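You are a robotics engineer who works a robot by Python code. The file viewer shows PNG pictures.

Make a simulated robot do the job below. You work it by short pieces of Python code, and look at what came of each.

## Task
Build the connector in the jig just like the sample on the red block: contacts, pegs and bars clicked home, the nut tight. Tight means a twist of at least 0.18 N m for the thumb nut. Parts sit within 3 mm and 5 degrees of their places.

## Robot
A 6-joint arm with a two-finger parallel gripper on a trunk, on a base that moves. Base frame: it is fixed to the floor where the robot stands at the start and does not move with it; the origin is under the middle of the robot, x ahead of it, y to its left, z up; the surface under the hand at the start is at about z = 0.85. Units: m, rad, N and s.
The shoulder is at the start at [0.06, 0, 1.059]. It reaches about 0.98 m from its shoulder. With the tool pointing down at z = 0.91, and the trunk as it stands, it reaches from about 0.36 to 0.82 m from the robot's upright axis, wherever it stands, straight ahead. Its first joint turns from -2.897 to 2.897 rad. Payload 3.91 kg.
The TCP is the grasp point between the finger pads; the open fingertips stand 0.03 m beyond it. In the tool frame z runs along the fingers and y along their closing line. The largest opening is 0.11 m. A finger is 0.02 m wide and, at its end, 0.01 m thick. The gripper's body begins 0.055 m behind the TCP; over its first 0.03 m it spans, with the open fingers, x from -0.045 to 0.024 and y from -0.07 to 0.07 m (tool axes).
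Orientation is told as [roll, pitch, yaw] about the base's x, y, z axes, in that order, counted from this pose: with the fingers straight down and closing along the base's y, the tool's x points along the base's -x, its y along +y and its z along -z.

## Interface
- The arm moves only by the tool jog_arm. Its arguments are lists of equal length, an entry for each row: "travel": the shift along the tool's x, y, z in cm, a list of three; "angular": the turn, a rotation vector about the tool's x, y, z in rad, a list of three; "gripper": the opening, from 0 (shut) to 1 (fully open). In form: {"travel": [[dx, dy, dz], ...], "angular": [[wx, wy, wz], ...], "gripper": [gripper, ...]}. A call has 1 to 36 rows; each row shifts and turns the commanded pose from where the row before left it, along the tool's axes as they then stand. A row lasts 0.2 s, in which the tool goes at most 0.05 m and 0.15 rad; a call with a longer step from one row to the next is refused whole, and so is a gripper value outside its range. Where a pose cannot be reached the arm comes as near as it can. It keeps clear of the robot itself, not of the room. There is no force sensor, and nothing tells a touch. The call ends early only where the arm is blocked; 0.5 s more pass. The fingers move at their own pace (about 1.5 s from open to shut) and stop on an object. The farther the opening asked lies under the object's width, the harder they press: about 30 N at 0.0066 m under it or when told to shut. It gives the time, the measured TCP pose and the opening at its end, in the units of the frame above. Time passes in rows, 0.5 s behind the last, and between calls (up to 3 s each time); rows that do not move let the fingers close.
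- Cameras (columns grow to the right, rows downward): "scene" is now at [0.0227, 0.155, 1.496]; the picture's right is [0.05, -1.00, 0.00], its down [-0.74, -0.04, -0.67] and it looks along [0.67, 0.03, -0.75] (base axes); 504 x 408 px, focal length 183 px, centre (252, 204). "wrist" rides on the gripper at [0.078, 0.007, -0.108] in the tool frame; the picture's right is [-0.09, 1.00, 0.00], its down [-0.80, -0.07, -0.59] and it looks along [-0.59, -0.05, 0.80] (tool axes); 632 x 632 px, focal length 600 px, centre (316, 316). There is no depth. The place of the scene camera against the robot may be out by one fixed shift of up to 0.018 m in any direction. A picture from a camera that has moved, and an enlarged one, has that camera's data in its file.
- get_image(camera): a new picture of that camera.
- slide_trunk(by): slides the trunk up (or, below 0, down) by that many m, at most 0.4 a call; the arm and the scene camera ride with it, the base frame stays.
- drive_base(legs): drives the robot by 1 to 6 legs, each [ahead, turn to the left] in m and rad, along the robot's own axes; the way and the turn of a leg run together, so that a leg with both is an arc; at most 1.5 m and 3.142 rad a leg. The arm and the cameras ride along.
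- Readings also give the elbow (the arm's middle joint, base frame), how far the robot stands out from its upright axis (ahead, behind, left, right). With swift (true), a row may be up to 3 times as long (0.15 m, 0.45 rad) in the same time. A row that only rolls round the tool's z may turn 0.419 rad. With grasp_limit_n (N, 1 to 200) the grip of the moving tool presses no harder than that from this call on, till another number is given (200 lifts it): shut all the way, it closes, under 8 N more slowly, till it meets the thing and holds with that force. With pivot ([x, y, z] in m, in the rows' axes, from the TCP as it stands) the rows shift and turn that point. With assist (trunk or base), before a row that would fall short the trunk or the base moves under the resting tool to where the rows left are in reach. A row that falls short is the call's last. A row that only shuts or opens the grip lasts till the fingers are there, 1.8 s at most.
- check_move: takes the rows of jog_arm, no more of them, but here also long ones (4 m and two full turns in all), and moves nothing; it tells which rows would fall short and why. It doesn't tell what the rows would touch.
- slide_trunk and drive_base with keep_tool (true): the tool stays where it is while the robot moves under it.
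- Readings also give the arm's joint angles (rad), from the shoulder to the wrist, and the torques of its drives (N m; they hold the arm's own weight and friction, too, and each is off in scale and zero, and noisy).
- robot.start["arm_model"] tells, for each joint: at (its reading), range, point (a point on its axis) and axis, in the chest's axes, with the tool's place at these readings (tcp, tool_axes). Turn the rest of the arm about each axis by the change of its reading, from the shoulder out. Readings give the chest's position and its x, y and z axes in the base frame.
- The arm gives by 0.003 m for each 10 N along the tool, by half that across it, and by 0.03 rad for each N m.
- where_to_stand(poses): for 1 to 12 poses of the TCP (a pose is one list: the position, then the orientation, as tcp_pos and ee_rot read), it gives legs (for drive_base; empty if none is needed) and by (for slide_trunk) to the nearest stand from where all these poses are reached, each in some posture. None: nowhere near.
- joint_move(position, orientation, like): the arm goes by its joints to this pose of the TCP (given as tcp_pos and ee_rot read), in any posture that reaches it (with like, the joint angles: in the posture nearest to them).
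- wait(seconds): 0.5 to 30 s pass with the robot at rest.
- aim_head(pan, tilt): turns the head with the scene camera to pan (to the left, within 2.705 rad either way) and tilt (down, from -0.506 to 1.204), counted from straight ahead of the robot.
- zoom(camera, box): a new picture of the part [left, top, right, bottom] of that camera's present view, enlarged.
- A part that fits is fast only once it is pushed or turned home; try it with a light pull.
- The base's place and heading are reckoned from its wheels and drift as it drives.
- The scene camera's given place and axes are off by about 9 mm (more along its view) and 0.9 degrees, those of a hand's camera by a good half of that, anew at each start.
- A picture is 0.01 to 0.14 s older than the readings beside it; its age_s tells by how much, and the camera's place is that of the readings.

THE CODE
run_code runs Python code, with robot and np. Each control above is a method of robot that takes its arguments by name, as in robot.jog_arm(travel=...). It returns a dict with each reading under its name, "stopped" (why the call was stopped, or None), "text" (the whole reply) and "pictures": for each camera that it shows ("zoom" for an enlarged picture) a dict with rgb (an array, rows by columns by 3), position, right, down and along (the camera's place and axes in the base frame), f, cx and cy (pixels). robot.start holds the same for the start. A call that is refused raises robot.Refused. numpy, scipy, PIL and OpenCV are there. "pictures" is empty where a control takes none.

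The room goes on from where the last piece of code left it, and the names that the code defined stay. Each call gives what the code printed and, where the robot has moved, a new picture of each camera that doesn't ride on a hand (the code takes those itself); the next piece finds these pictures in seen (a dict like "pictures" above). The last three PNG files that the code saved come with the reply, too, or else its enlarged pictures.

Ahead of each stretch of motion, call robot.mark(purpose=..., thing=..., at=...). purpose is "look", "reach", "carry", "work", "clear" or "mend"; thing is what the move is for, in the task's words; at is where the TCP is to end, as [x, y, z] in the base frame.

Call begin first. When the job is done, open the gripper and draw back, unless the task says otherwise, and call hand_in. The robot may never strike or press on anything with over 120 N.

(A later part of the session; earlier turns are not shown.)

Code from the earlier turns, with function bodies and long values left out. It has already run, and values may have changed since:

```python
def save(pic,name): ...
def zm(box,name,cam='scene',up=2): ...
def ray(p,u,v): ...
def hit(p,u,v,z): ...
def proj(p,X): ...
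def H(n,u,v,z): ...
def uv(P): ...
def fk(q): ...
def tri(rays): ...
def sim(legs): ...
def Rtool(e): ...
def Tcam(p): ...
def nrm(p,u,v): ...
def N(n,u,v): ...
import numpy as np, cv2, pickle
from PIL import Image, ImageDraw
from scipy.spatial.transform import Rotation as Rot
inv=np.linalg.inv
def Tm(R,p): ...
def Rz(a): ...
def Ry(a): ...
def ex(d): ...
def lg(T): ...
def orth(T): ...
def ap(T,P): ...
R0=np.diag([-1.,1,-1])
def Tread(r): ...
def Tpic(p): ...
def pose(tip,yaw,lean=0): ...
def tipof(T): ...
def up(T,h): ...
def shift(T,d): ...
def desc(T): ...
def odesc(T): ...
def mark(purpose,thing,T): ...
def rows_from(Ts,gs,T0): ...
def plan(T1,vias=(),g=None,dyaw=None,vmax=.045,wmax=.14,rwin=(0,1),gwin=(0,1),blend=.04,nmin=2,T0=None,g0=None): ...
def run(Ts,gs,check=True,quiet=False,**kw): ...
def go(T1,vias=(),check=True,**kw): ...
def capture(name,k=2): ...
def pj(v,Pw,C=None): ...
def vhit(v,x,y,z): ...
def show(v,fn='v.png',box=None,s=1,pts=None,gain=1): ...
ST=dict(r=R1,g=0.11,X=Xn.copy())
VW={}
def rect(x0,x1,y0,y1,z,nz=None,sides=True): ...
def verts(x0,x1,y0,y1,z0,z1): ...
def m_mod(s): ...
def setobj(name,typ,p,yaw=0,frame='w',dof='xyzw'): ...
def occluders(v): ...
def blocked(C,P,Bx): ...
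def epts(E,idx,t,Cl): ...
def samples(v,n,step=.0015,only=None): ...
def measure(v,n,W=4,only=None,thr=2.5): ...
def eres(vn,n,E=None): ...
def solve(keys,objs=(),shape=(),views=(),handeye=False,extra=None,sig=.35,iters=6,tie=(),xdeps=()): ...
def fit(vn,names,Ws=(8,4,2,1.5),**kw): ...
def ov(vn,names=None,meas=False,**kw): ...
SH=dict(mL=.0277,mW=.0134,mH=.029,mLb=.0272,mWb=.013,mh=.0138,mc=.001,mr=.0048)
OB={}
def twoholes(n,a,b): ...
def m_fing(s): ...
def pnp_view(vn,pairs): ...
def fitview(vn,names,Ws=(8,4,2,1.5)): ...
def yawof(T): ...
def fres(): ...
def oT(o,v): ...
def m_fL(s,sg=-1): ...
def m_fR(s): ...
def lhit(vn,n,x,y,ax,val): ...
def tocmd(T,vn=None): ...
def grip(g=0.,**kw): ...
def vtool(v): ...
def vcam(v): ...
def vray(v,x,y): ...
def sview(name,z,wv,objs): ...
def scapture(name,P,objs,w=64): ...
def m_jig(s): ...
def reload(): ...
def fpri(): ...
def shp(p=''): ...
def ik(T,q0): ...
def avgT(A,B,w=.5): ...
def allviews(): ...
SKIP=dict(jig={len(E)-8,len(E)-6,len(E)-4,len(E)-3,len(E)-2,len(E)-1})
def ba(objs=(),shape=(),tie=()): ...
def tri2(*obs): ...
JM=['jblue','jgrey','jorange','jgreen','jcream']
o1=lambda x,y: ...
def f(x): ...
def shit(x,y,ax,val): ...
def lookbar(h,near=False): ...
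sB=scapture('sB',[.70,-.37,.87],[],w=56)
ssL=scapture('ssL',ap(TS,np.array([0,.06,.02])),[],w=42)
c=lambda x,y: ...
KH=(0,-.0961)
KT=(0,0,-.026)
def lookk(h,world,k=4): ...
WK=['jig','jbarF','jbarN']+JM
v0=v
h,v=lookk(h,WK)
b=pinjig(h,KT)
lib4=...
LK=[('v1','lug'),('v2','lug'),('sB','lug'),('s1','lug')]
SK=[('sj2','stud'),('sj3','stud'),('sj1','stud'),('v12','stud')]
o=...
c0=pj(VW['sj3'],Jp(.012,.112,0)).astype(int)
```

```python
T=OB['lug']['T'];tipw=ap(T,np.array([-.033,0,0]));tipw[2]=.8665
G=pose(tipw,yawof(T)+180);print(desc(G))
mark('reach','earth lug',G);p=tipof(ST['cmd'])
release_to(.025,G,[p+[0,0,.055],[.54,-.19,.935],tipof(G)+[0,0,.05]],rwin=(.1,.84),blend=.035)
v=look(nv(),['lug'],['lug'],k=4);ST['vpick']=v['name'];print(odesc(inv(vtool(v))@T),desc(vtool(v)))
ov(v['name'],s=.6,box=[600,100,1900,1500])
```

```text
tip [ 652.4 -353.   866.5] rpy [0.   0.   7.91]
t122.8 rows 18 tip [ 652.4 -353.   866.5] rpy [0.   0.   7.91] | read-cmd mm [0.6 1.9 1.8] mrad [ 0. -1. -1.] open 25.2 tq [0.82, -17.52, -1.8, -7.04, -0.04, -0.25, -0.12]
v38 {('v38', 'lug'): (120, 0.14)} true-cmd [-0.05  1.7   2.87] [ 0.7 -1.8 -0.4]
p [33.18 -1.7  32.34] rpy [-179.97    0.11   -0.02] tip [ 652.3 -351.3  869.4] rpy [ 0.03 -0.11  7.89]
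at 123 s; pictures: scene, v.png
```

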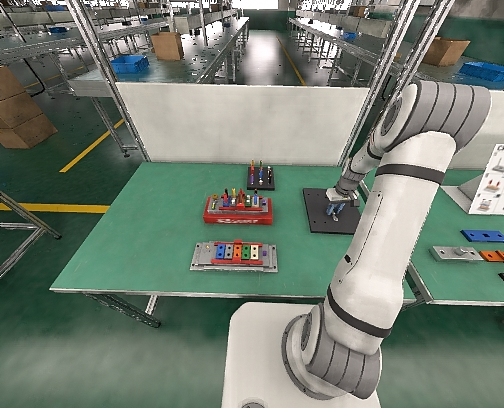

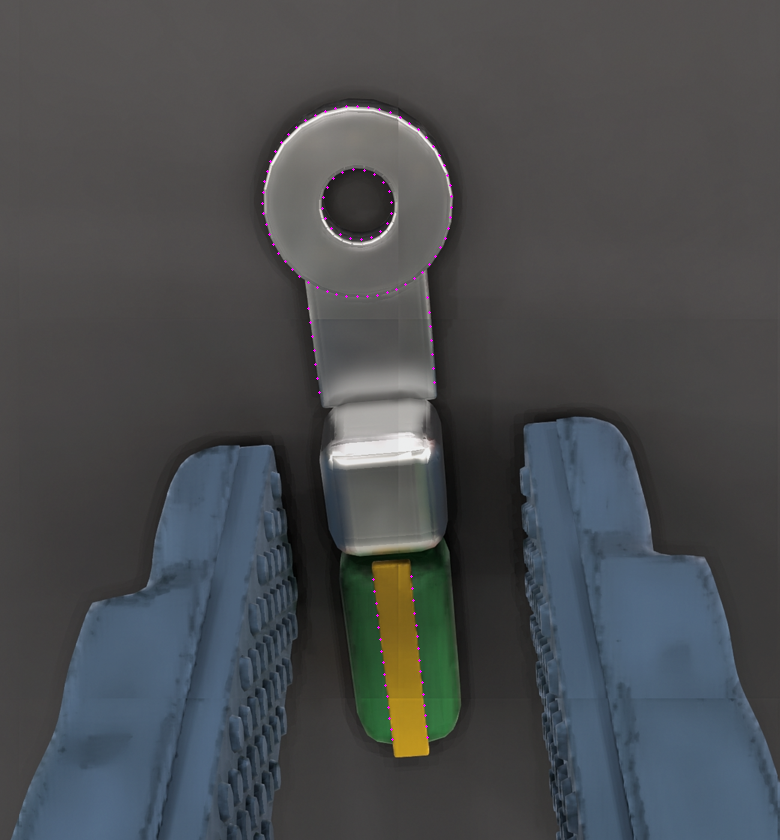

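```python
A=shift(ST['cmd'],ST['cmd'][:3,1]*(-.0014)+[0,0,-.002])
r=run([A,A.copy()],[.02,0.]);assert .008<r['opening']<.014
h='hl0';hold(h,'lug',Tm(Rot.from_euler('xyz',[180,0,0],degrees=True).as_matrix(),[.0332,0,.030]),dof='xyzw')
v=capture(nv(),4);v['objs']=[h];print(fit(v['name'],[h],(6,3,1.5,1.2),objs=[h],sig=.2),odesc(OB[h]['T']),odesc(oT(OB[h],v)))
ST['vgl']=v['name']
SP=(.02045,.1123)
Hv=J(*SP,.014+.0027+.004)@inv(OB[h]['T']);print(desc(Hv))
mark('carry','earth lug',up(Hv,-.018));G=ST['cmd']
carry(Hv,[tipof(G)+[0,0,.075],[.52,-.09,.955],tipof(Hv)+[0,0,.055]],blend=.035,rwin=(.08,.9),dyaw=171)
h=again(h);v=capture(nv(),4);v['objs']=[h,'jig','jbarF','jbarN','stud']+JM
print(fit(v['name'],[h],(2,1.5,1.2),objs=[h],sig=.2),odesc(OB[h]['T']))
print(fitview(v['name'],['jbarF','jbarN','jig']+JM,(4,2.5,1.5,1.2)),v['d']*1000,odesc(injig(h)))
ov(v['name'],s=.5);s=scapture('s'+v['name'],Jp(0,.11,.01),v['objs'],w=42);ov(s['name'],[h,'stud'],s=1.5,fn='a.png')
```

```text
t123.6 rows 2 tip [ 652.5 -354.4  864.5] rpy [0.   0.   7.91] | read-cmd mm [0.9 0.7 2.2] mrad [ 2. -1. -1.] open 11.4 tq [1.02, -17.89, -1.77, -6.94, -0.04, -0.19, -0.12]
{('v39', 'hl0'): (116, 0.13)} p [33.12 -0.24 30.69] rpy [180.     0.    -0.22] p [ 620.44 -358.23  865.76] rpy [  -0.08    0.12 -171.83]
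tip [434.  163.1 898.3] rpy [ -0.     0.   179.07]
t129.5 rows 28 tip [434.  163.1 898.3] rpy [ -0.     0.   179.07] | read-cmd mm [ 2.3  1.3 -1.2] mrad [ 1. -3. -4.] open 11.4 tq [0.76, -13.7, -1.72, -6.74, -0.04, -0.25, -0.07]
{('v40', 'hl1'): (116, 0.2)} p [32.52 -0.31 32.4 ] rpy [180.     0.    -0.15]
{('v40', 'jbarF'): (37, 0.93), ('v40', 'jbarN'): (31, 0.21), ('v40', 'jig'): (40, 0.85), ('v40', 'jblue'): (185, 0.1), ('v40', 'jgrey'): (73, 0.14)} [-0.0727  0.2221 -0.2706 -0.1323 -0.3243 -0.0803] p [ 21.11 113.11  18.61] rpy [ 0.05 -0.06 -0.21]
at 130 s; pictures: scene, v.png, a.png
```

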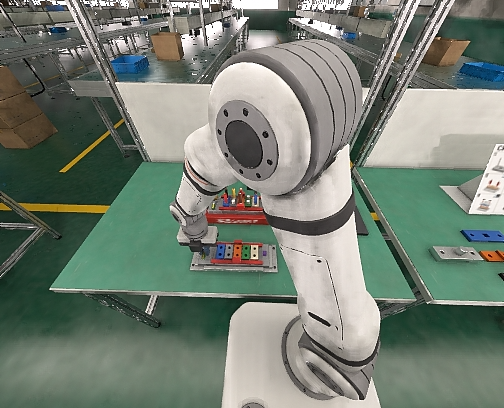

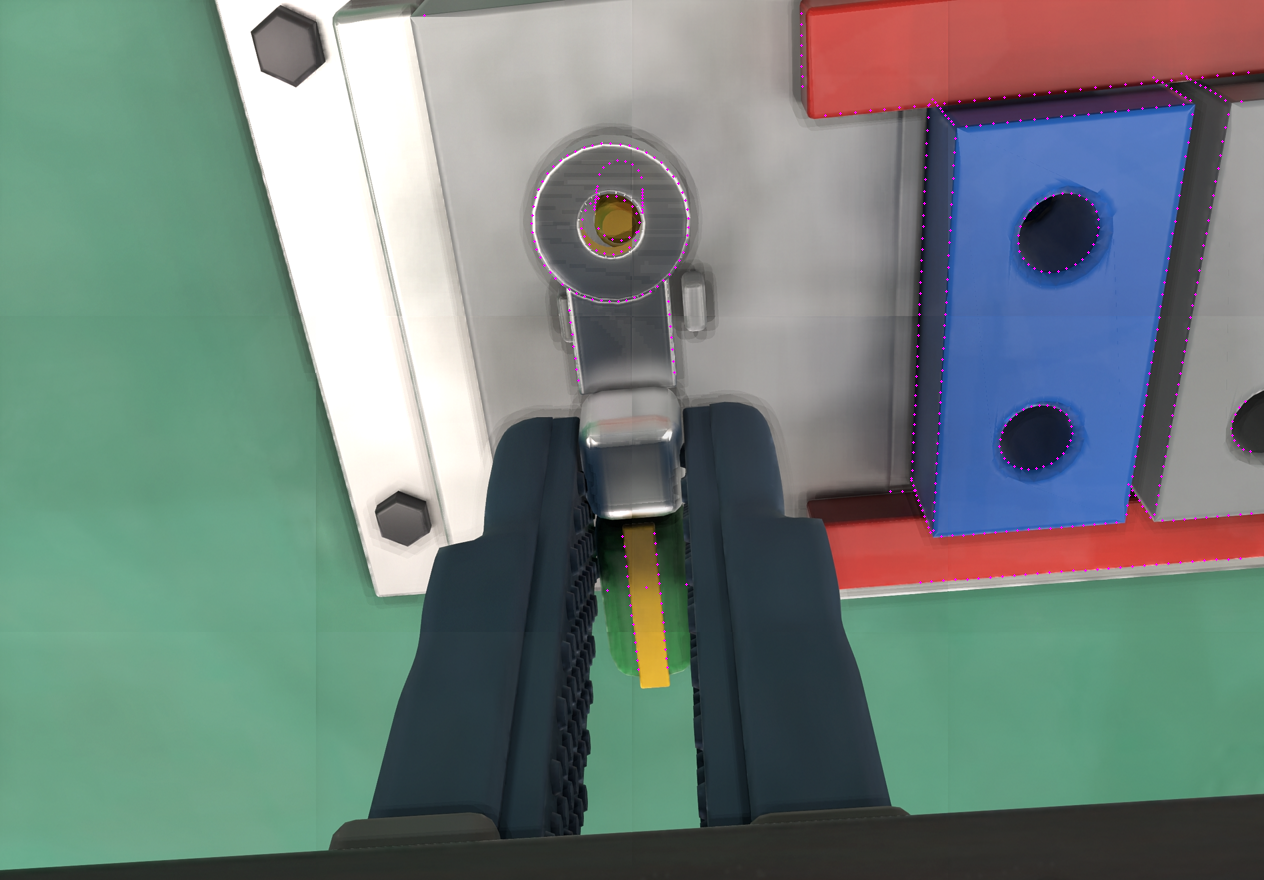

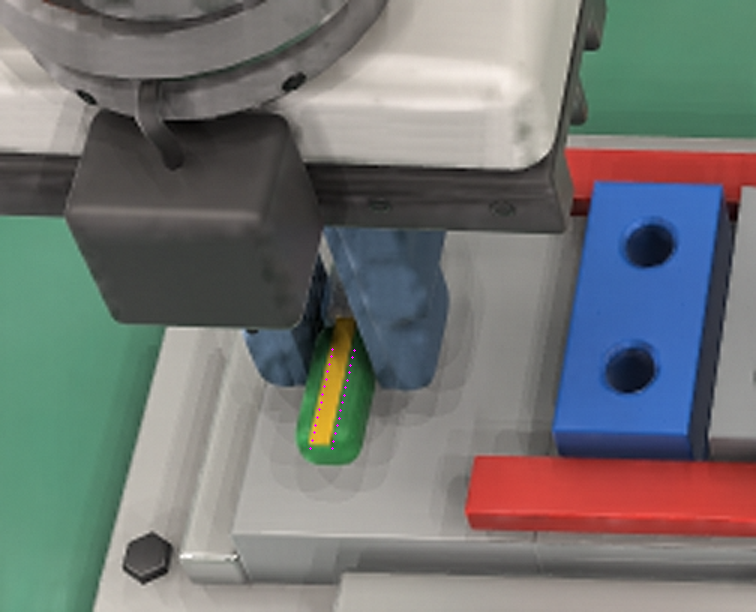

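```python
print('lug px moved since grip',moved(VW['v39'],v,[308,260,335,345]))
OB[h]['T'][2,3]=.0301;OB[h]['dof']='xyw';print(fit(v['name'],[h],(2,1.5,1.2),objs=[h],sig=.2),odesc(OB[h]['T']),odesc(injig(h)))
def ringzoom(v,fn='a.png'):
    z=robot.zoom(camera='wrist',box=[255,60,355,160])['pictures']['zoom'];v['rz']=z
    a=np.asarray(z['rgb'])[170:480,170:480];Image.fromarray(a).resize((930,930),Image.BICUBIC).save(fn)
def rz(x,y): return ((255+(170+x/3)/6.32)*4,(60+(170+y/3)/6.32)*4)
ringzoom(v)
```

```text
lug px moved since grip [-0.19  0.7 ]
{('v40', 'hl1'): (114, 0.41)} p [32.91 -0.19 30.1 ] rpy [180.     0.    -0.16] p [ 21.5  112.98  20.91] rpy [ 0.05 -0.06 -0.2 ]
at 130 s; pictures: a.png
```

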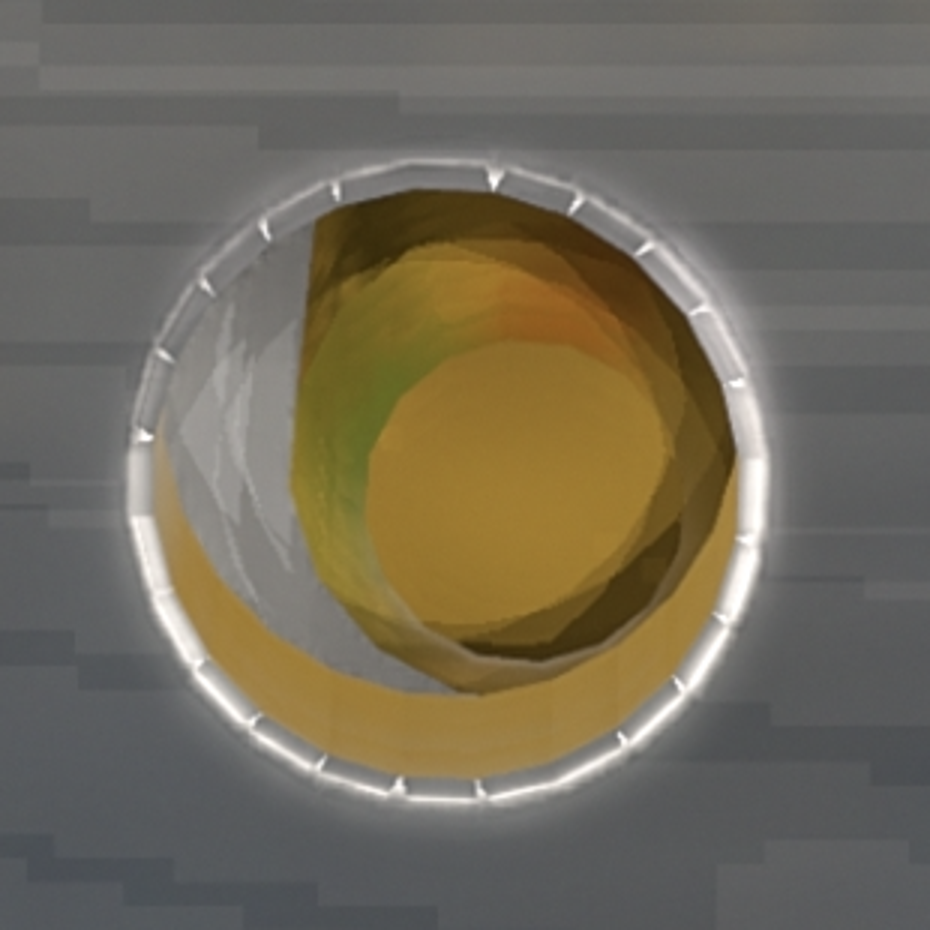

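```python
vn=v['name']
st=lhit(vn,'jig',*rz(535,500),2,.014);rg=lhit(vn,'jig',*rz(447,483),2,.0207);print('stud top',st,'ring',rg,lhit(vn,'jig',*rz(152,483),2,.0207))
print('posts',[lhit(vn,'jig',x*2,y*2,2,.004) for x,y in[(685,302),(705,302),(560,318)]])
SP=(st[0]/1000,st[1]/1000)
A=shift(ST['cmd'],OB['jig']['T'][:3,:3]@np.r_[(st-rg)[:2]/1000,0])
line([(up(A,-.0028),2),(up(A,-.0085),4)])
h=again(h);v=capture(nv(),4);v['objs']=[h,'jig','jbarF','jbarN','stud']+JM
print(fit(v['name'],[h],(2,1.5,1.2),objs=[h],sig=.2),odesc(OB[h]['T']))
print(fitview(v['name'],['jbarN']+JM,(4,2.5,1.5,1.2)),v['d']*1000,odesc(injig(h)))
print('lug px',moved(VW[vn],v,[308,260,335,345]),moved(VW[vn],v,[285,150,340,200]))
ringzoom(v);show(v,box=[900,150,1700,950],s=.8)
```

```text
stud top [ 19.51 112.26  14.  ] ring [ 21.9  112.97  20.7 ] [ 22.24 116.49  20.7 ]
posts [array([  5.71, 105.22,   4.  ]), array([  5.46, 102.59,   4.  ]), array([  5.1 , 121.99,   4.  ])]
t130.9 rows 6 tip [431.6 162.4 889.8] rpy [ -0.     0.   179.07] | read-cmd mm [2.2 1.1 1.5] mrad [-1. -1. -4.] open 11.4 tq [1.46, -13.48, -1.65, -6.18, -0.11, -0.24, -0.18]
{('v41', 'hl2'): (116, 0.23)} p [33.06 -0.16 30.1 ] rpy [180.     0.    -0.11]
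{('v41', 'jbarN'): (30, 0.08), ('v41', 'jblue'): (186, 0.11), ('v41', 'jgrey'): (63, 0.16)} [ 0.0841  0.5736 -0.2748 -0.0038 -0.1466 -0.2198] p [ 18.91 112.16  14.56] rpy [-0.01  0.02 -0.26]
lug px [ 0.02 -0.05] [-0.    0.03]
at 131 s; pictures: scene, a.png, v.png
```

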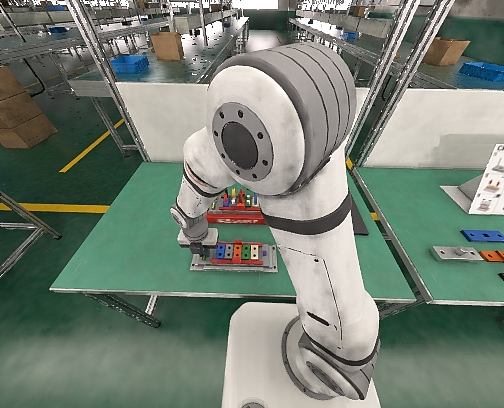

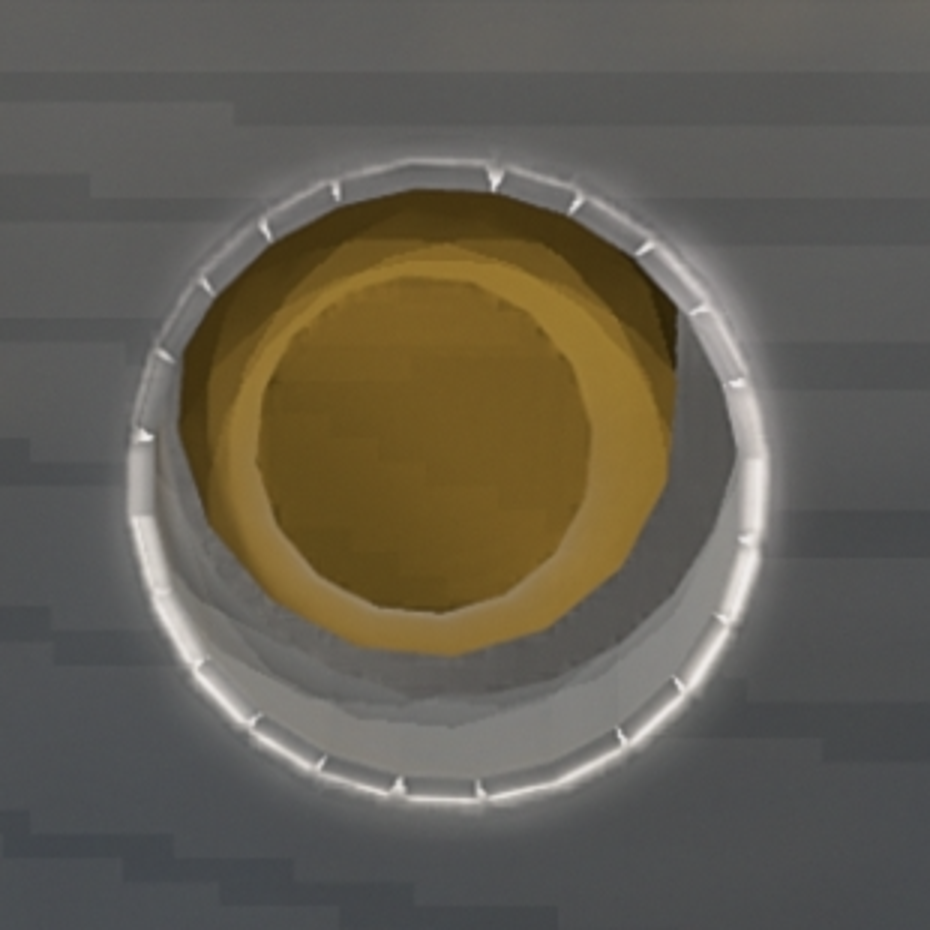

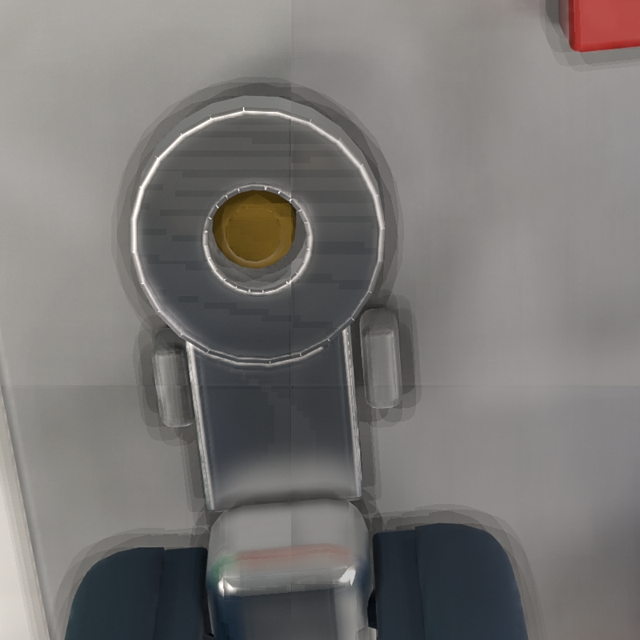

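```python
vn=v['name']
A=shift(ST['cmd'],OB['jig']['T'][:3,:3]@np.array([.0007,.0002,0]))
line([(up(A,-.003),2),(up(A,-.0122),4)])
h=again(h);v=capture(nv(),4);v['objs']=[h,'jig','jbarF','jbarN','stud']+JM
print(fit(v['name'],[h],(2,1.5,1.2),objs=[h],sig=.2),odesc(OB[h]['T']))
print(fitview(v['name'],['jbarN']+JM,(4,2.5,1.5,1.2)),v['d']*1000,odesc(injig(h)))
print('lug px',moved(VW[vn],v,[308,260,335,345]),moved(VW[vn],v,[285,150,340,200]))
ringzoom(v);show(v,box=[900,150,1700,950],s=.8)
```

```text
t132.4 rows 6 tip [432.3 162.6 877.6] rpy [ -0.     0.   179.07] | read-cmd mm [1.5 0.9 1.9] mrad [-1. -1. -4.] open 11.4 tq [1.01, -13.98, -1.67, -5.99, -0.04, -0.26, -0.11]
{('v42', 'hl3'): (116, 0.24)} p [33.09 -0.15 30.1 ] rpy [180.     0.    -0.11]
{('v42', 'jbarN'): (24, 0.11), ('v42', 'jblue'): (186, 0.11), ('v42', 'jgrey'): (30, 0.12)} [-0.2102  0.1851  0.1143 -0.0201 -0.1209 -0.3198] p [ 19.45 112.33   2.2 ] rpy [-0.01 -0.01 -0.28]
lug px [-0.13 -0.09] [-0.01 -0.02]
at 132 s; pictures: scene, a.png, v.png
```

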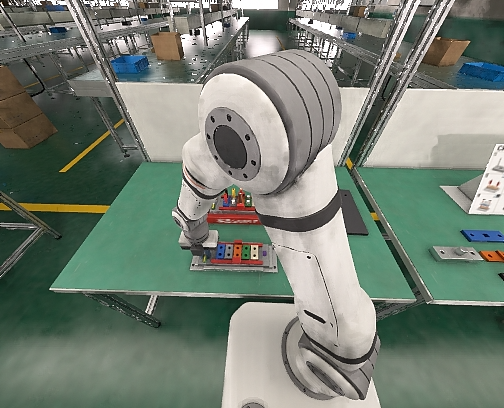

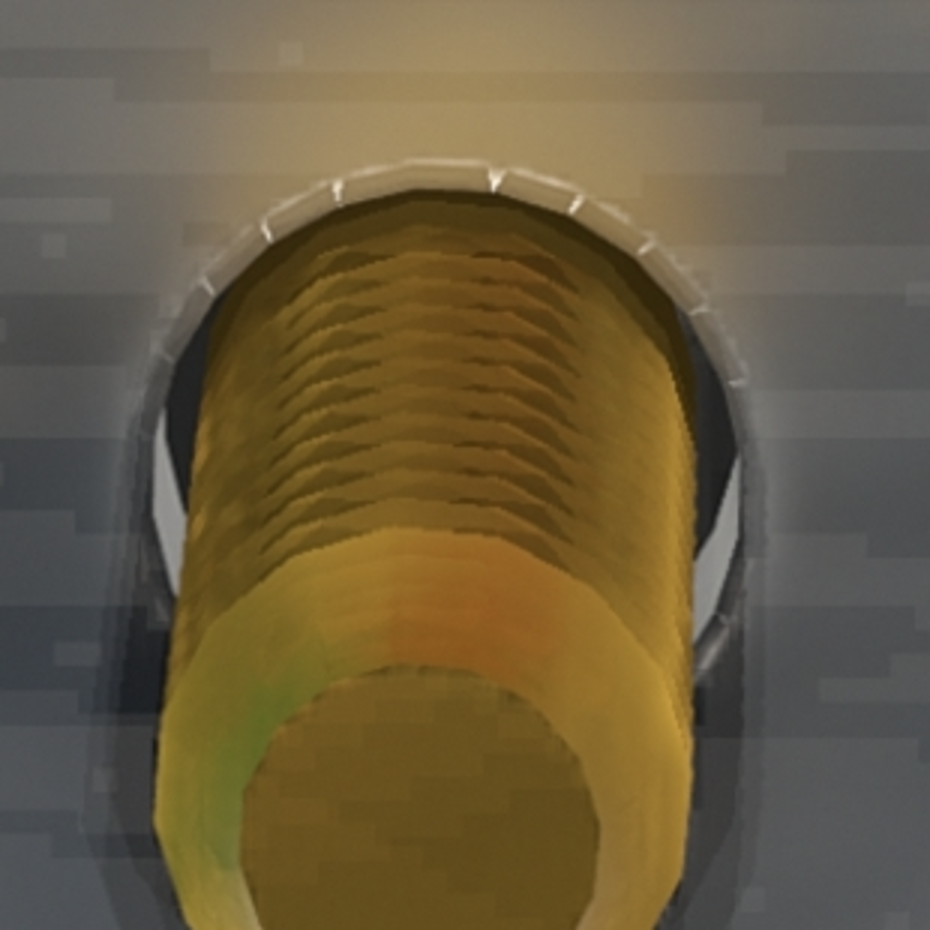

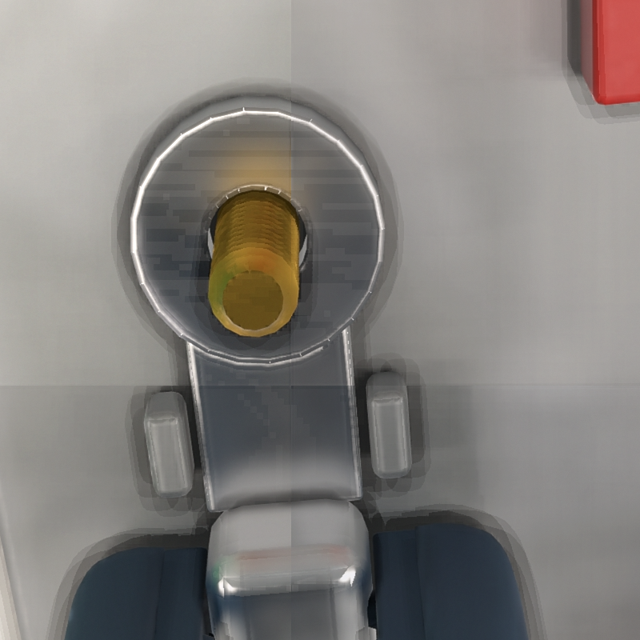

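```python
vn=v['name']
print('stud top',[lhit(vn,'jig',*rz(420,838),0,x) for x in(.0195,.02,.0205)])
setobj('jlug','lug',[0,0,0]);OB['jlug']['T']=J(.0196,.1123,.0025,-.2)
lib4+=r'''
def m_nut(s):
    U=[(0,0,1)]
    return [('c',(0,0,0),s.nr,U),('c',(0,0,0),s.nR,U),('c',(0,0,-s.nH),s.nc,'near')],[((-.0085,-.0085,-.009),(.0085,.0085,-.001)),((-.0115,-.004,-.009),(.0115,.004,-.001)),((-.004,-.0115,-.009),(.004,.0115,-.001))]
MODELS['nut']=m_nut;SDEP['nut']='n'
'''
open('lib4.py','w').write(lib4);reload()
SH.update(nr=.003,nR=.0115,nH=.0187,nc=.007)
print(tri2(('v1',632+372,1264+24),('s1',526/2,130/2),('v33',580*2,816*2),('sB',571/2,138/2)))
setobj('nut','nut',[.788,-.4062,.883],dof='xyz')
NK=[(a,'nut') for a in('v1','v19','v33','sB','s1')]
for a,n in NK: VW[a]['objs']=list(VW[a]['objs'])+['nut']
for W in(5,3,2,1.5,1.2):
    for a,n in NK: measure(VW[a],n,W if a[0]=='v' else min(W,2),only=[0,1])
    o=solve(NK,objs=['nut'],shape=['nr','nR'],iters=3,sig=.2)
print(o);shp('n');print(odesc(OB['nut']['T']))
ov('v33',['nut'],box=[960,1340,1400,1700],s=2,fn='a.png');ov('sB',['nut'],box=[245,45,325,115],s=9,fn='b.png')
```

```text
stud top [array([ 19.5 , 112.43,  13.91]), array([ 20.  , 112.35,  15.38]), array([ 20.5 , 112.26,  16.84])]
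(array([ 787.6, -406.2,  883.7]), [0.26, 0.37, 0.13, 0.42])
{('v1', 'nut'): (92, 0.06), ('v19', 'nut'): (49, 0.09), ('v33', 'nut'): (39, 0.08), ('sB', 'nut'): (95, 0.3), ('s1', 'nut'): (95, 0.31)}
{'nr': 3.34, 'nR': 12.02, 'nH': 18.7, 'nc': 7.0}
p [ 787.45 -406.33  883.87] rpy [0. 0. 0.]
at 132 s; pictures: a.png, b.png
```

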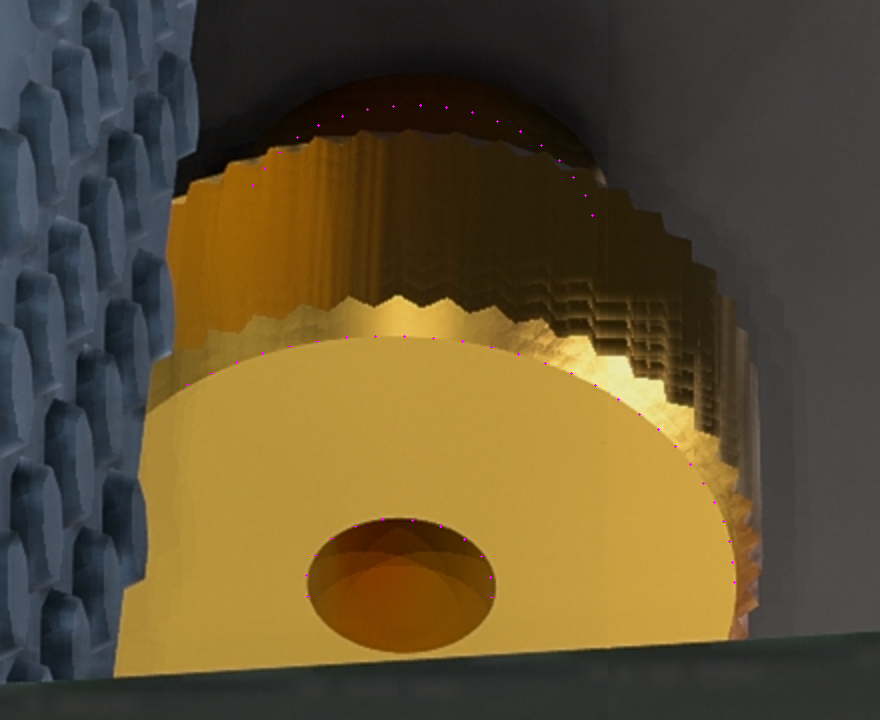

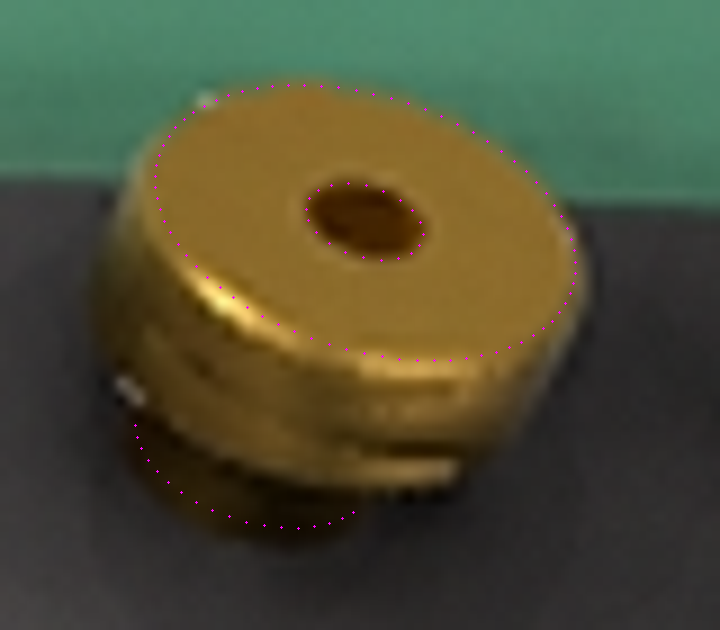

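```python
SH.update(nH=.0198,nc=.0082);SP=(.0199,.11235)
T=OB['nut']['T'];G=pose(T[:3,3]+[0,0,-.0095],135)
mark('reach','thumb nut',G);p=tipof(ST['cmd'])
release_to(.022,G,[p+[0,0,.065],[.56,-.10,.955],tipof(G)+[0,0,.05]],g=.04,rwin=(.1,.75),gwin=(.15,.6),blend=.035)
v=capture(nv(),4);v['objs']=['nut'];SKIP['nut']={2};print(fitview(v['name'],['nut'],(8,4,2,1.2)));ST['vpick']=v['name'];print(odesc(inv(vtool(v))@T),desc(vtool(v)),v['d'])
ov(v['name'],s=.6,box=[600,500,1900,1500])
s=scapture('sj4',Jp(0,.09,.01),['jig','jbarF','jbarN','jlug','stud']+JM,w=42);ov('sj4',['jlug','stud'],s=1.6,fn='a.png')
```

```text
t137.8 rows 22 tip [ 787.5 -406.3  874.4] rpy [  0.   0. 135.] | read-cmd mm [-1.7  1.6  0.6] mrad [-1.  1. -4.] open 39.3 tq [1.16, -23.06, -1.64, -9.06, -0.01, -0.24, -0.15]
{('v43', 'nut'): (95, 0.04)}
p [ 0.55 -0.49 21.32] rpy [180.     0.01 -45.14] tip [ 786.7 -406.3  875.2] rpy [  0.01  -0.01 134.86] [ 0.0013  0.0006  0.0001  0.     -0.      0.    ]
at 138 s; pictures: scene, v.png, a.png
```

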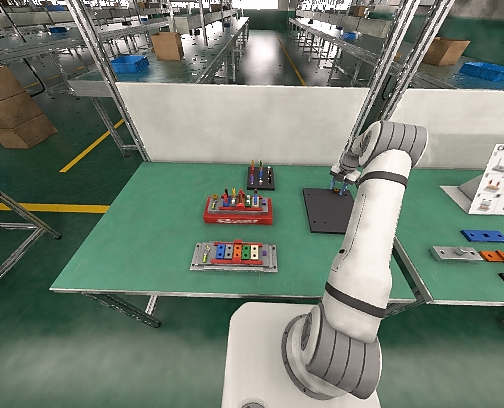

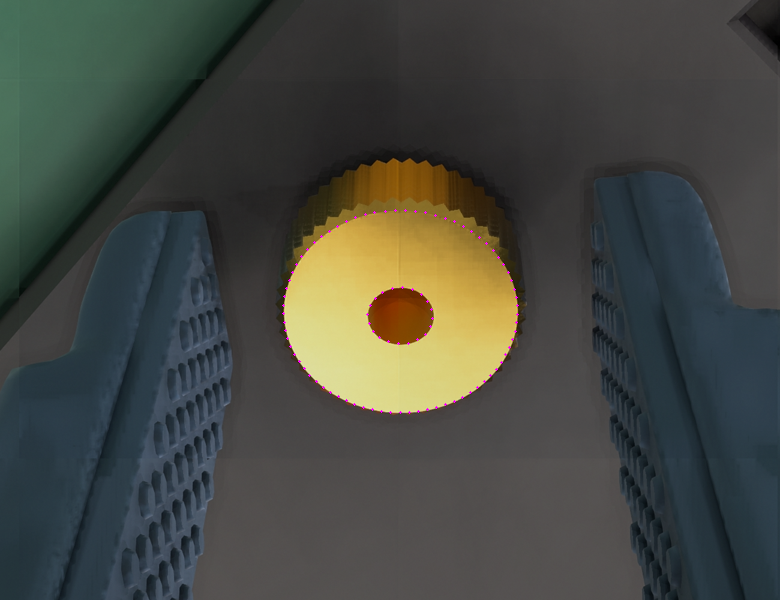

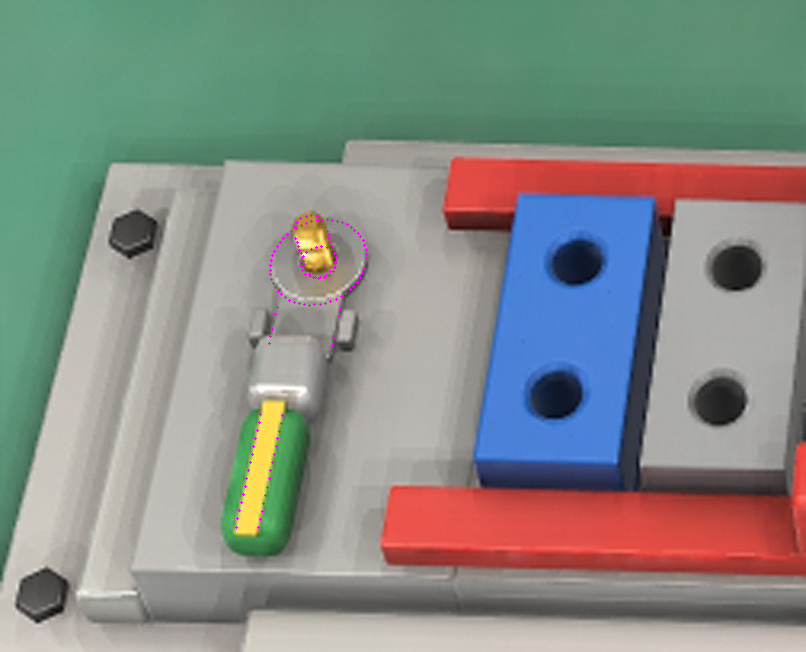

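```python
Tn=inv(vtool(v))@OB['nut']['T']
r=grip(grasp_limit_n=14);assert .022<r['opening']<.028
h='hu0';hold(h,'nut',Tm(R0,[Tn[0,3],0,Tn[2,3]]),dof='xy')
Hv=pose(Jp(*SP,.015+.0198+.004)-[0,0,.03-Tn[2,3]],212);Hv=shift(Hv,-Hv[:3,0]*Tn[0,3]);print(desc(Hv))
mark('carry','thumb nut',up(Hv,-.008));G=ST['cmd']
carry(Hv,[tipof(G)+[0,0,.065],[.57,-.12,.96],tipof(Hv)+[0,0,.045]],blend=.035,rwin=(.3,.93),dyaw=77)
def looknut(h,k=4,world=None):
    h=again(h);v=capture(nv(),k);v['objs']=[h,'jig','jbarF','jbarN','jlug']+JM
    o=fit(v['name'],[h],(5,2.5,1.5,1.2),objs=[h],sig=.2)
    o.update(fitview(v['name'],world or JM+['jbarN'],(4,2.5,1.5,1.2)))
    A=vtool(v);print(o,'true-cmd',np.round((tipof(A)-tipof(v['Tc']))*1000,2),'\n in hand',odesc(OB[h]['T']),'in jig',odesc(injig(h)),'bottom',pinjig(h,(0,0,-.0198)))
    return h,v
h,v=looknut(h);ov(v['name'],s=.5);print(ST['r']['text'])
s=scapture('s'+v['name'],Jp(0,.11,.02),v['objs'],w=42);ov(s['name'],[h,'stud'],s=1.5,fn='a.png')
```

```text
t139.1 rows 1 tip [ 787.5 -406.3  874.4] rpy [  0.   0. 135.] | read-cmd mm [-1.6  1.5  0.9] mrad [-1.  1. -4.] open 25.4 tq [1.04, -21.9, -1.68, -9.26, 0.02, -0.08, -0.14]
tip [466.1 162.6 907. ] rpy [   0.    0. -148.]
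t143.7 rows 21 tip [466.1 162.6 907. ] rpy [   0.    0. -148.] | read-cmd mm [-0.1  2.1  0.6] mrad [-1. -4. -2.] open 25.4 tq [0.84, -14.28, -1.7, -7.61, -0.06, -0.12, -0.09]
{('v44', 'hu1'): (95, 0.15), ('v44', 'jblue'): (51, 0.14), ('v44', 'jgrey'): (86, 0.15), ('v44', 'jorange'): (60, 0.64), ('v44', 'jbarN'): (38, 0.14)} true-cmd [0.27 1.37 0.93] 
 in hand p [ 0.29 -0.06 21.32] rpy [180.   0. 180.] in jig p [ 19.88 113.65  39.73] rpy [   0.15    0.06 -147.35] bottom [ 19.93 113.62  19.93]
time: 143.7
tcp_pos: [0.2922, 0.3986, 0.9376]
ee_rot: [0.003, 0.003, -1.986]
opening: 0.0254
joint angles: [-0.857, 0.386, 0.0, 2.11, -0.003, 0.644, -2.862]
joint torques: [0.84, -14.28, -1.7, -7.61, -0.06, -0.12, -0.09]
elbow: [0.2599, 0.1482, 1.4171]
joints allow a turn about the tool's z of: [5.76, 0.0]
trunk travel left (down, up): [-0.484, 0.126]
robot x, y, heading: [0.1795, -0.0659, 0.576]
stands out: [0.442, 0.26, 0.392, 0.263]
chest position: [0.1809, -0.0688, 1.0599]
chest axes: [[0.8393, 0.5437, -0.0002], [-0.5437, 0.8393, -0.0002], [0.0, 0.0003, 1.0]]
head pan, tilt: [0.051, 0.841]
at 144 s; pictures: scene, v.png, a.png
```

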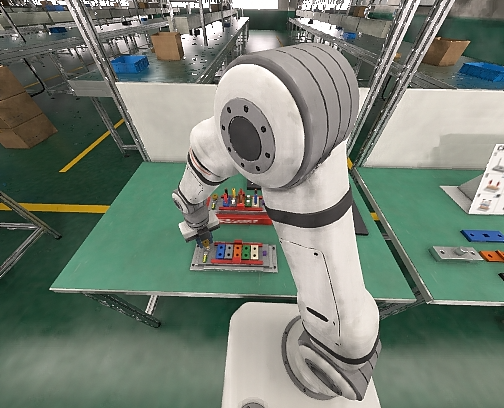

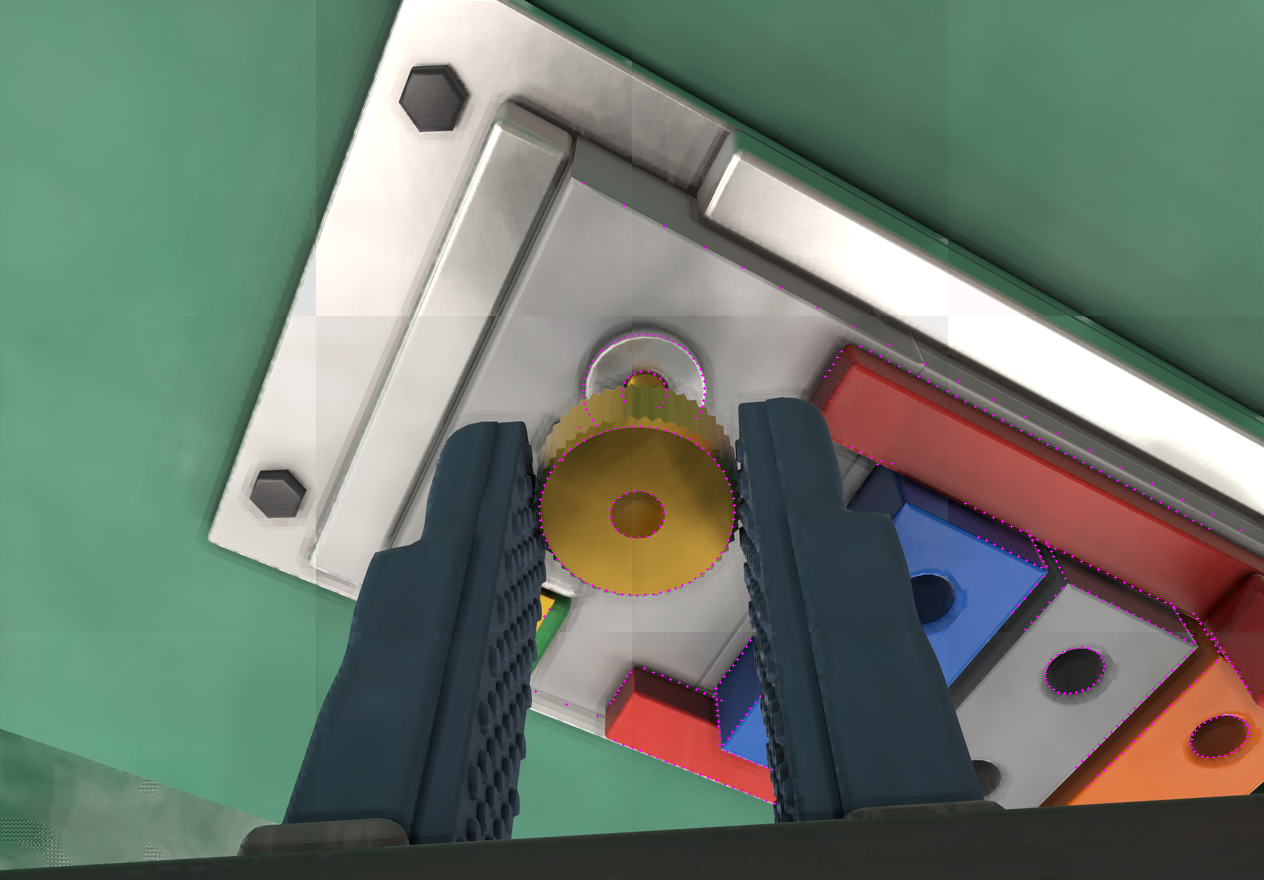

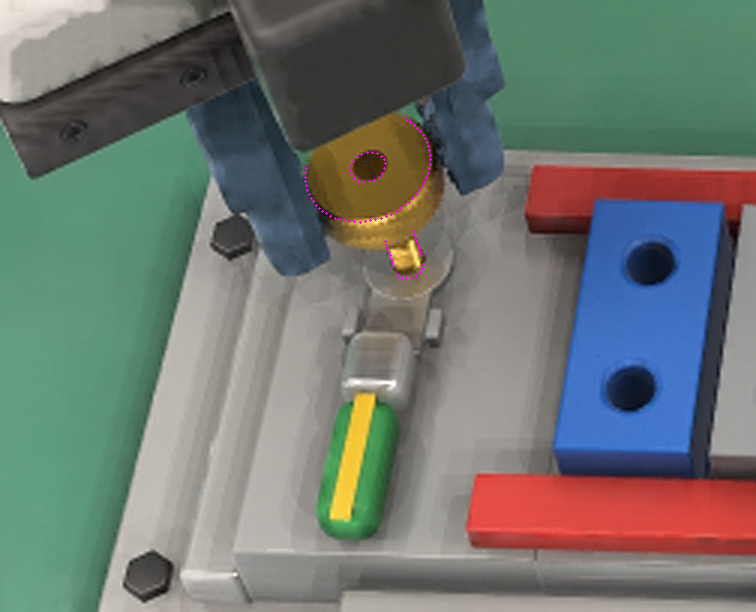

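```python
NB=(0,0,-.0198)
A=aimp(h,NB,Jp(*SP,.015))
line([(up(A,.0015),2),(up(A,-.004),4)])
h,v=looknut(h)
s=scapture('s'+v['name'],Jp(0,.11,.02),v['objs'],w=42);ov(s['name'],[h],s=1.5,fn='a.png')
```

```text
t145.1 rows 6 tip [466.  161.3 898.1] rpy [   0.    0. -148.] | read-cmd mm [0.2 1.4 1.5] mrad [-1. -4. -2.] open 25.4 tq [0.78, -14.7, -1.63, -6.92, -0.02, -0.24, -0.12]
{('v45', 'hu2'): (95, 0.17), ('v45', 'jblue'): (49, 0.08), ('v45', 'jgrey'): (85, 0.08), ('v45', 'jorange'): (38, 0.66), ('v45', 'jbarN'): (30, 0.43)} true-cmd [-0.06  1.25  1.27] 
 in hand p [ 0.28 -0.06 21.32] rpy [180.   0. 180.] in jig p [ 19.52 112.25  31.14] rpy [   0.13    0.08 -147.33] bottom [ 19.57 112.23  11.34]
at 145 s; pictures: scene, a.png
```

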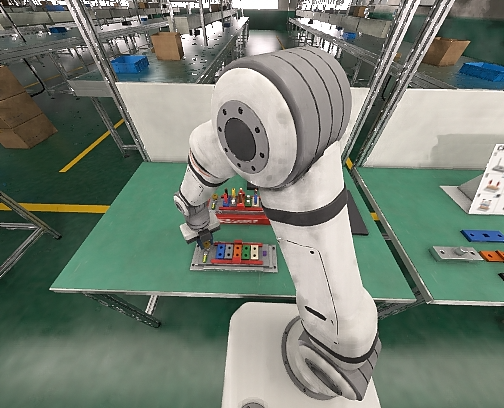

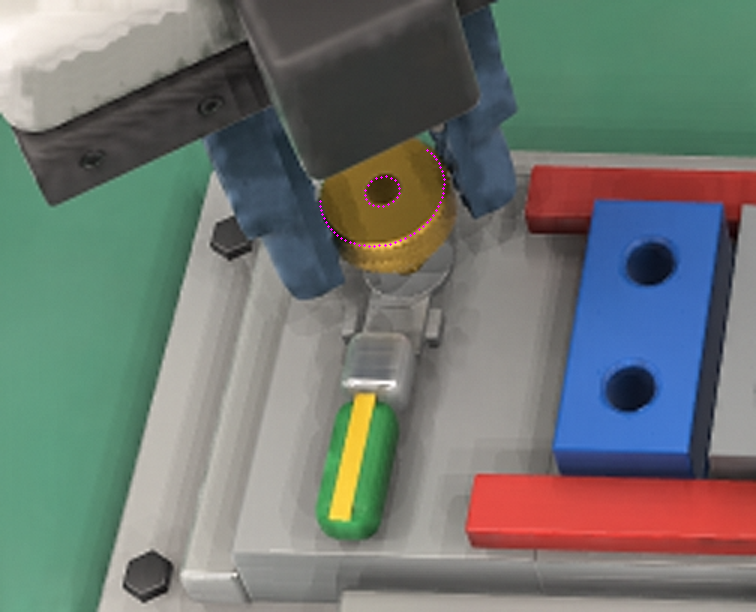

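```python
line([(shift(ST['cmd'],[.0002,0,-.004]),3)])
h,v=looknut(h)
s=scapture('s'+v['name'],Jp(0,.11,.02),v['objs'],w=42);ov(s['name'],[h],s=1,fn='a.png')
```

```text
t146.0 rows 3 tip [466.2 161.3 894.1] rpy [   0.    0. -148.] | read-cmd mm [0.5 2.  1.9] mrad [-1. -4. -2.] open 25.4 tq [0.81, -14.3, -1.74, -6.64, -0.05, -0.24, -0.09]
{('v46', 'hu3'): (95, 0.2), ('v46', 'jblue'): (46, 0.1), ('v46', 'jgrey'): (84, 0.08), ('v46', 'jorange'): (30, 0.71), ('v46', 'jbarN'): (28, 0.38)} true-cmd [-0.32  1.15  2.07] 
 in hand p [ 0.27 -0.06 21.32] rpy [180.   0. 180.] in jig p [ 19.46 112.14  27.94] rpy [   0.13    0.07 -147.33] bottom [ 19.5  112.11   8.14]
at 146 s; pictures: scene, a.png
```

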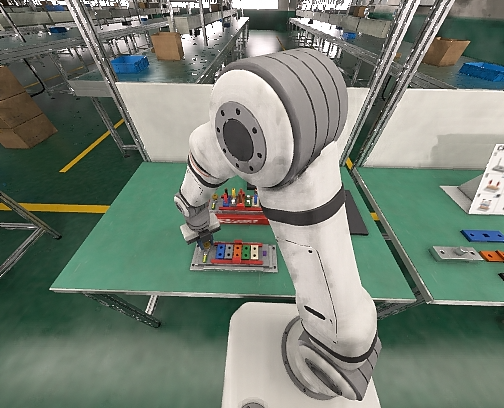

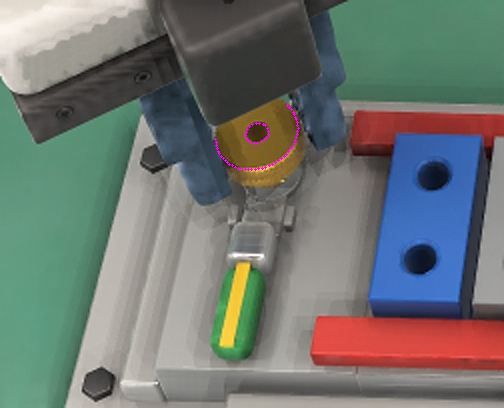

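```python
lib4+=r'''
def rollrows(T,ang,step=.41):
    n=int(np.ceil(abs(ang)/step+.5));w=np.ones(n);w[0]=w[-1]=.75;a=np.cumsum(w)/w.sum()*ang
    return [T@Tm(Rz(x),[0,0,0]) for x in a]
'''
open('lib4.py','w').write(lib4);reload()
mark('work','thumb nut',up(ST['cmd'],-.003))
A=up(ST['cmd'],-.0015);Ts=[A]+rollrows(A,5.6)
r=run(Ts,[0.]*len(Ts))
h,v=looknut(h,world=JM+['jbarN','jbarF']);ov(v['name'],s=.4)
s=scapture('s'+v['name'],Jp(0,.11,.02),v['objs'],w=42);ov(s['name'],[h],s=1,fn='a.png')
```

```text
t149.5 rows 16 tip [466.2 161.3 892.6] rpy [   0.      0.   -108.86] | read-cmd mm [1.1 2.7 0.9] mrad [ 2. -1. -1.] open 25.4 tq [0.85, -14.53, -1.78, -6.75, -0.09, -0.26, -0.12]
{('v47', 'hu4'): (95, 0.09), ('v47', 'jblue'): (78, 0.04)} true-cmd [0.41 1.45 2.05] 
 in hand p [ 0.42 -0.06 21.32] rpy [180.   0. 180.] in jig p [ 20.07 112.65  26.42] rpy [   0.      0.05 -108.14] bottom [ 20.08 112.67   6.62]
at 150 s; pictures: scene, v.png, a.png
```

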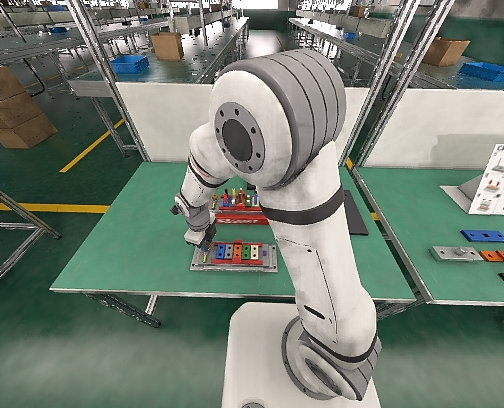

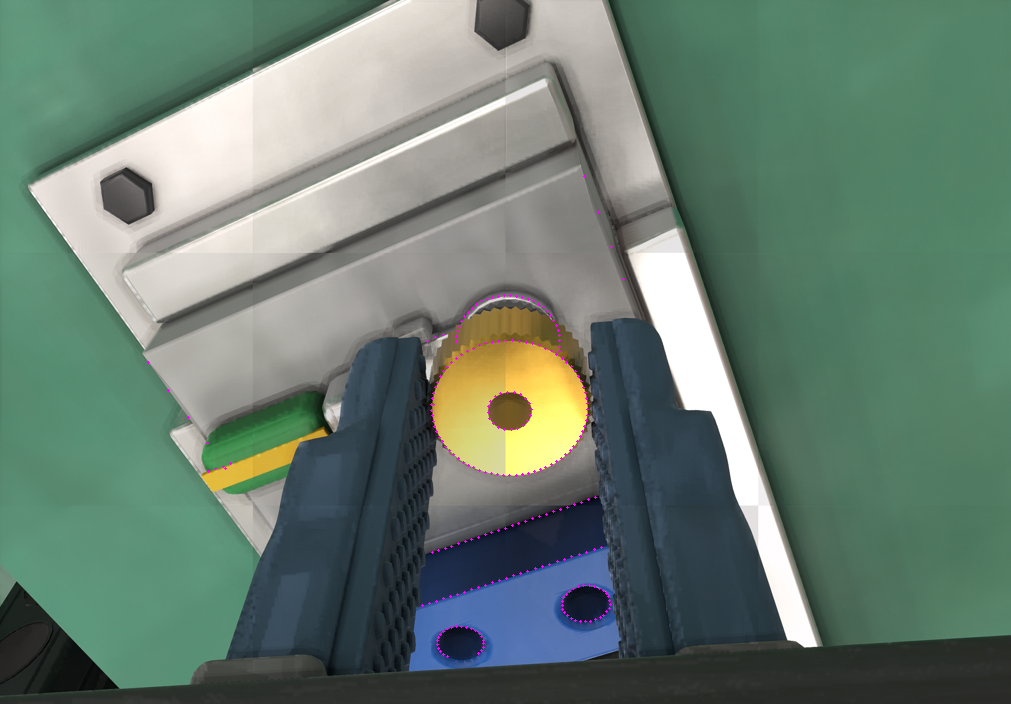

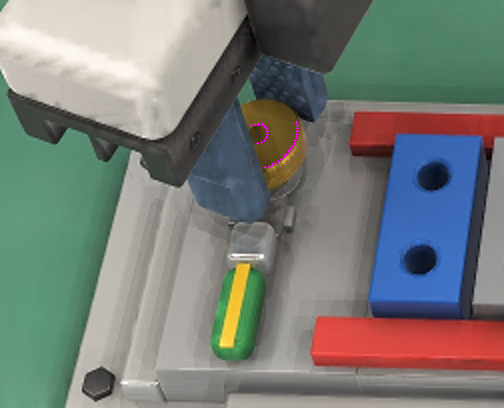

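```python
A=ST['cmd'].copy();Ts=[A]+rollrows(A,-5.6)
r=run(Ts,[.033]*len(Ts))
def nutfree(z0):
    v=capture(nv(),4);n='jn'+v['name'];setobj(n,'nut',Jp(*SP,z0),dof='xyz');v['objs']=[n,'jig','jbarF','jbarN','jlug']+JM
    o=fitview(v['name'],JM+['jbarN'],(4,2.5,1.5,1.2))
    s=scapture('s'+v['name'],Jp(0,.09,.02),v['objs'],w=50)
    for m in JM[:2]: measure(s,m,1.2)
    solve([(s['name'],m) for m in JM[:2]],views=[s['name']])
    for W in(6,3,1.5,1.2):
        measure(v,n,W);measure(s,n,min(W,2.5));o=solve([(v['name'],n),(s['name'],n)],objs=[n],iters=3,sig=.2)
    A=vtool(v);print(o,'true-cmd',np.round((tipof(A)-tipof(v['Tc']))*1000,2),'nut in jig',odesc(inv(OB['jig']['T'])@OB[n]['T']),'in tool',np.round((inv(A)@OB[n]['T'])[:3,3]*1000,2))
    ov(v['name'],[n,'jlug'],s=.6,box=[700,500,1900,1400]);ov(s['name'],[n],s=1,fn='a.png');return n,v
n,v=nutfree(.026)
```

```text
t153.6 rows 16 tip [466.2 161.3 892.6] rpy [   0.    0. -148.] | read-cmd mm [0.  0.5 1.1] mrad [-3.  1. -2.] open 33.3 tq [1.47, -14.04, -1.7, -7.07, 0.05, -0.15, -0.08]
{('v48', 'jnv48'): (95, 0.17), ('sv48', 'jnv48'): (67, 0.18)} true-cmd [0.52 0.75 0.95] nut in jig p [ 19.97 112.31  26.02] rpy [0.   0.   0.72] in tool [ 0.25 -0.71 20.61]
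at 154 s; pictures: scene, v.png, a.png
```

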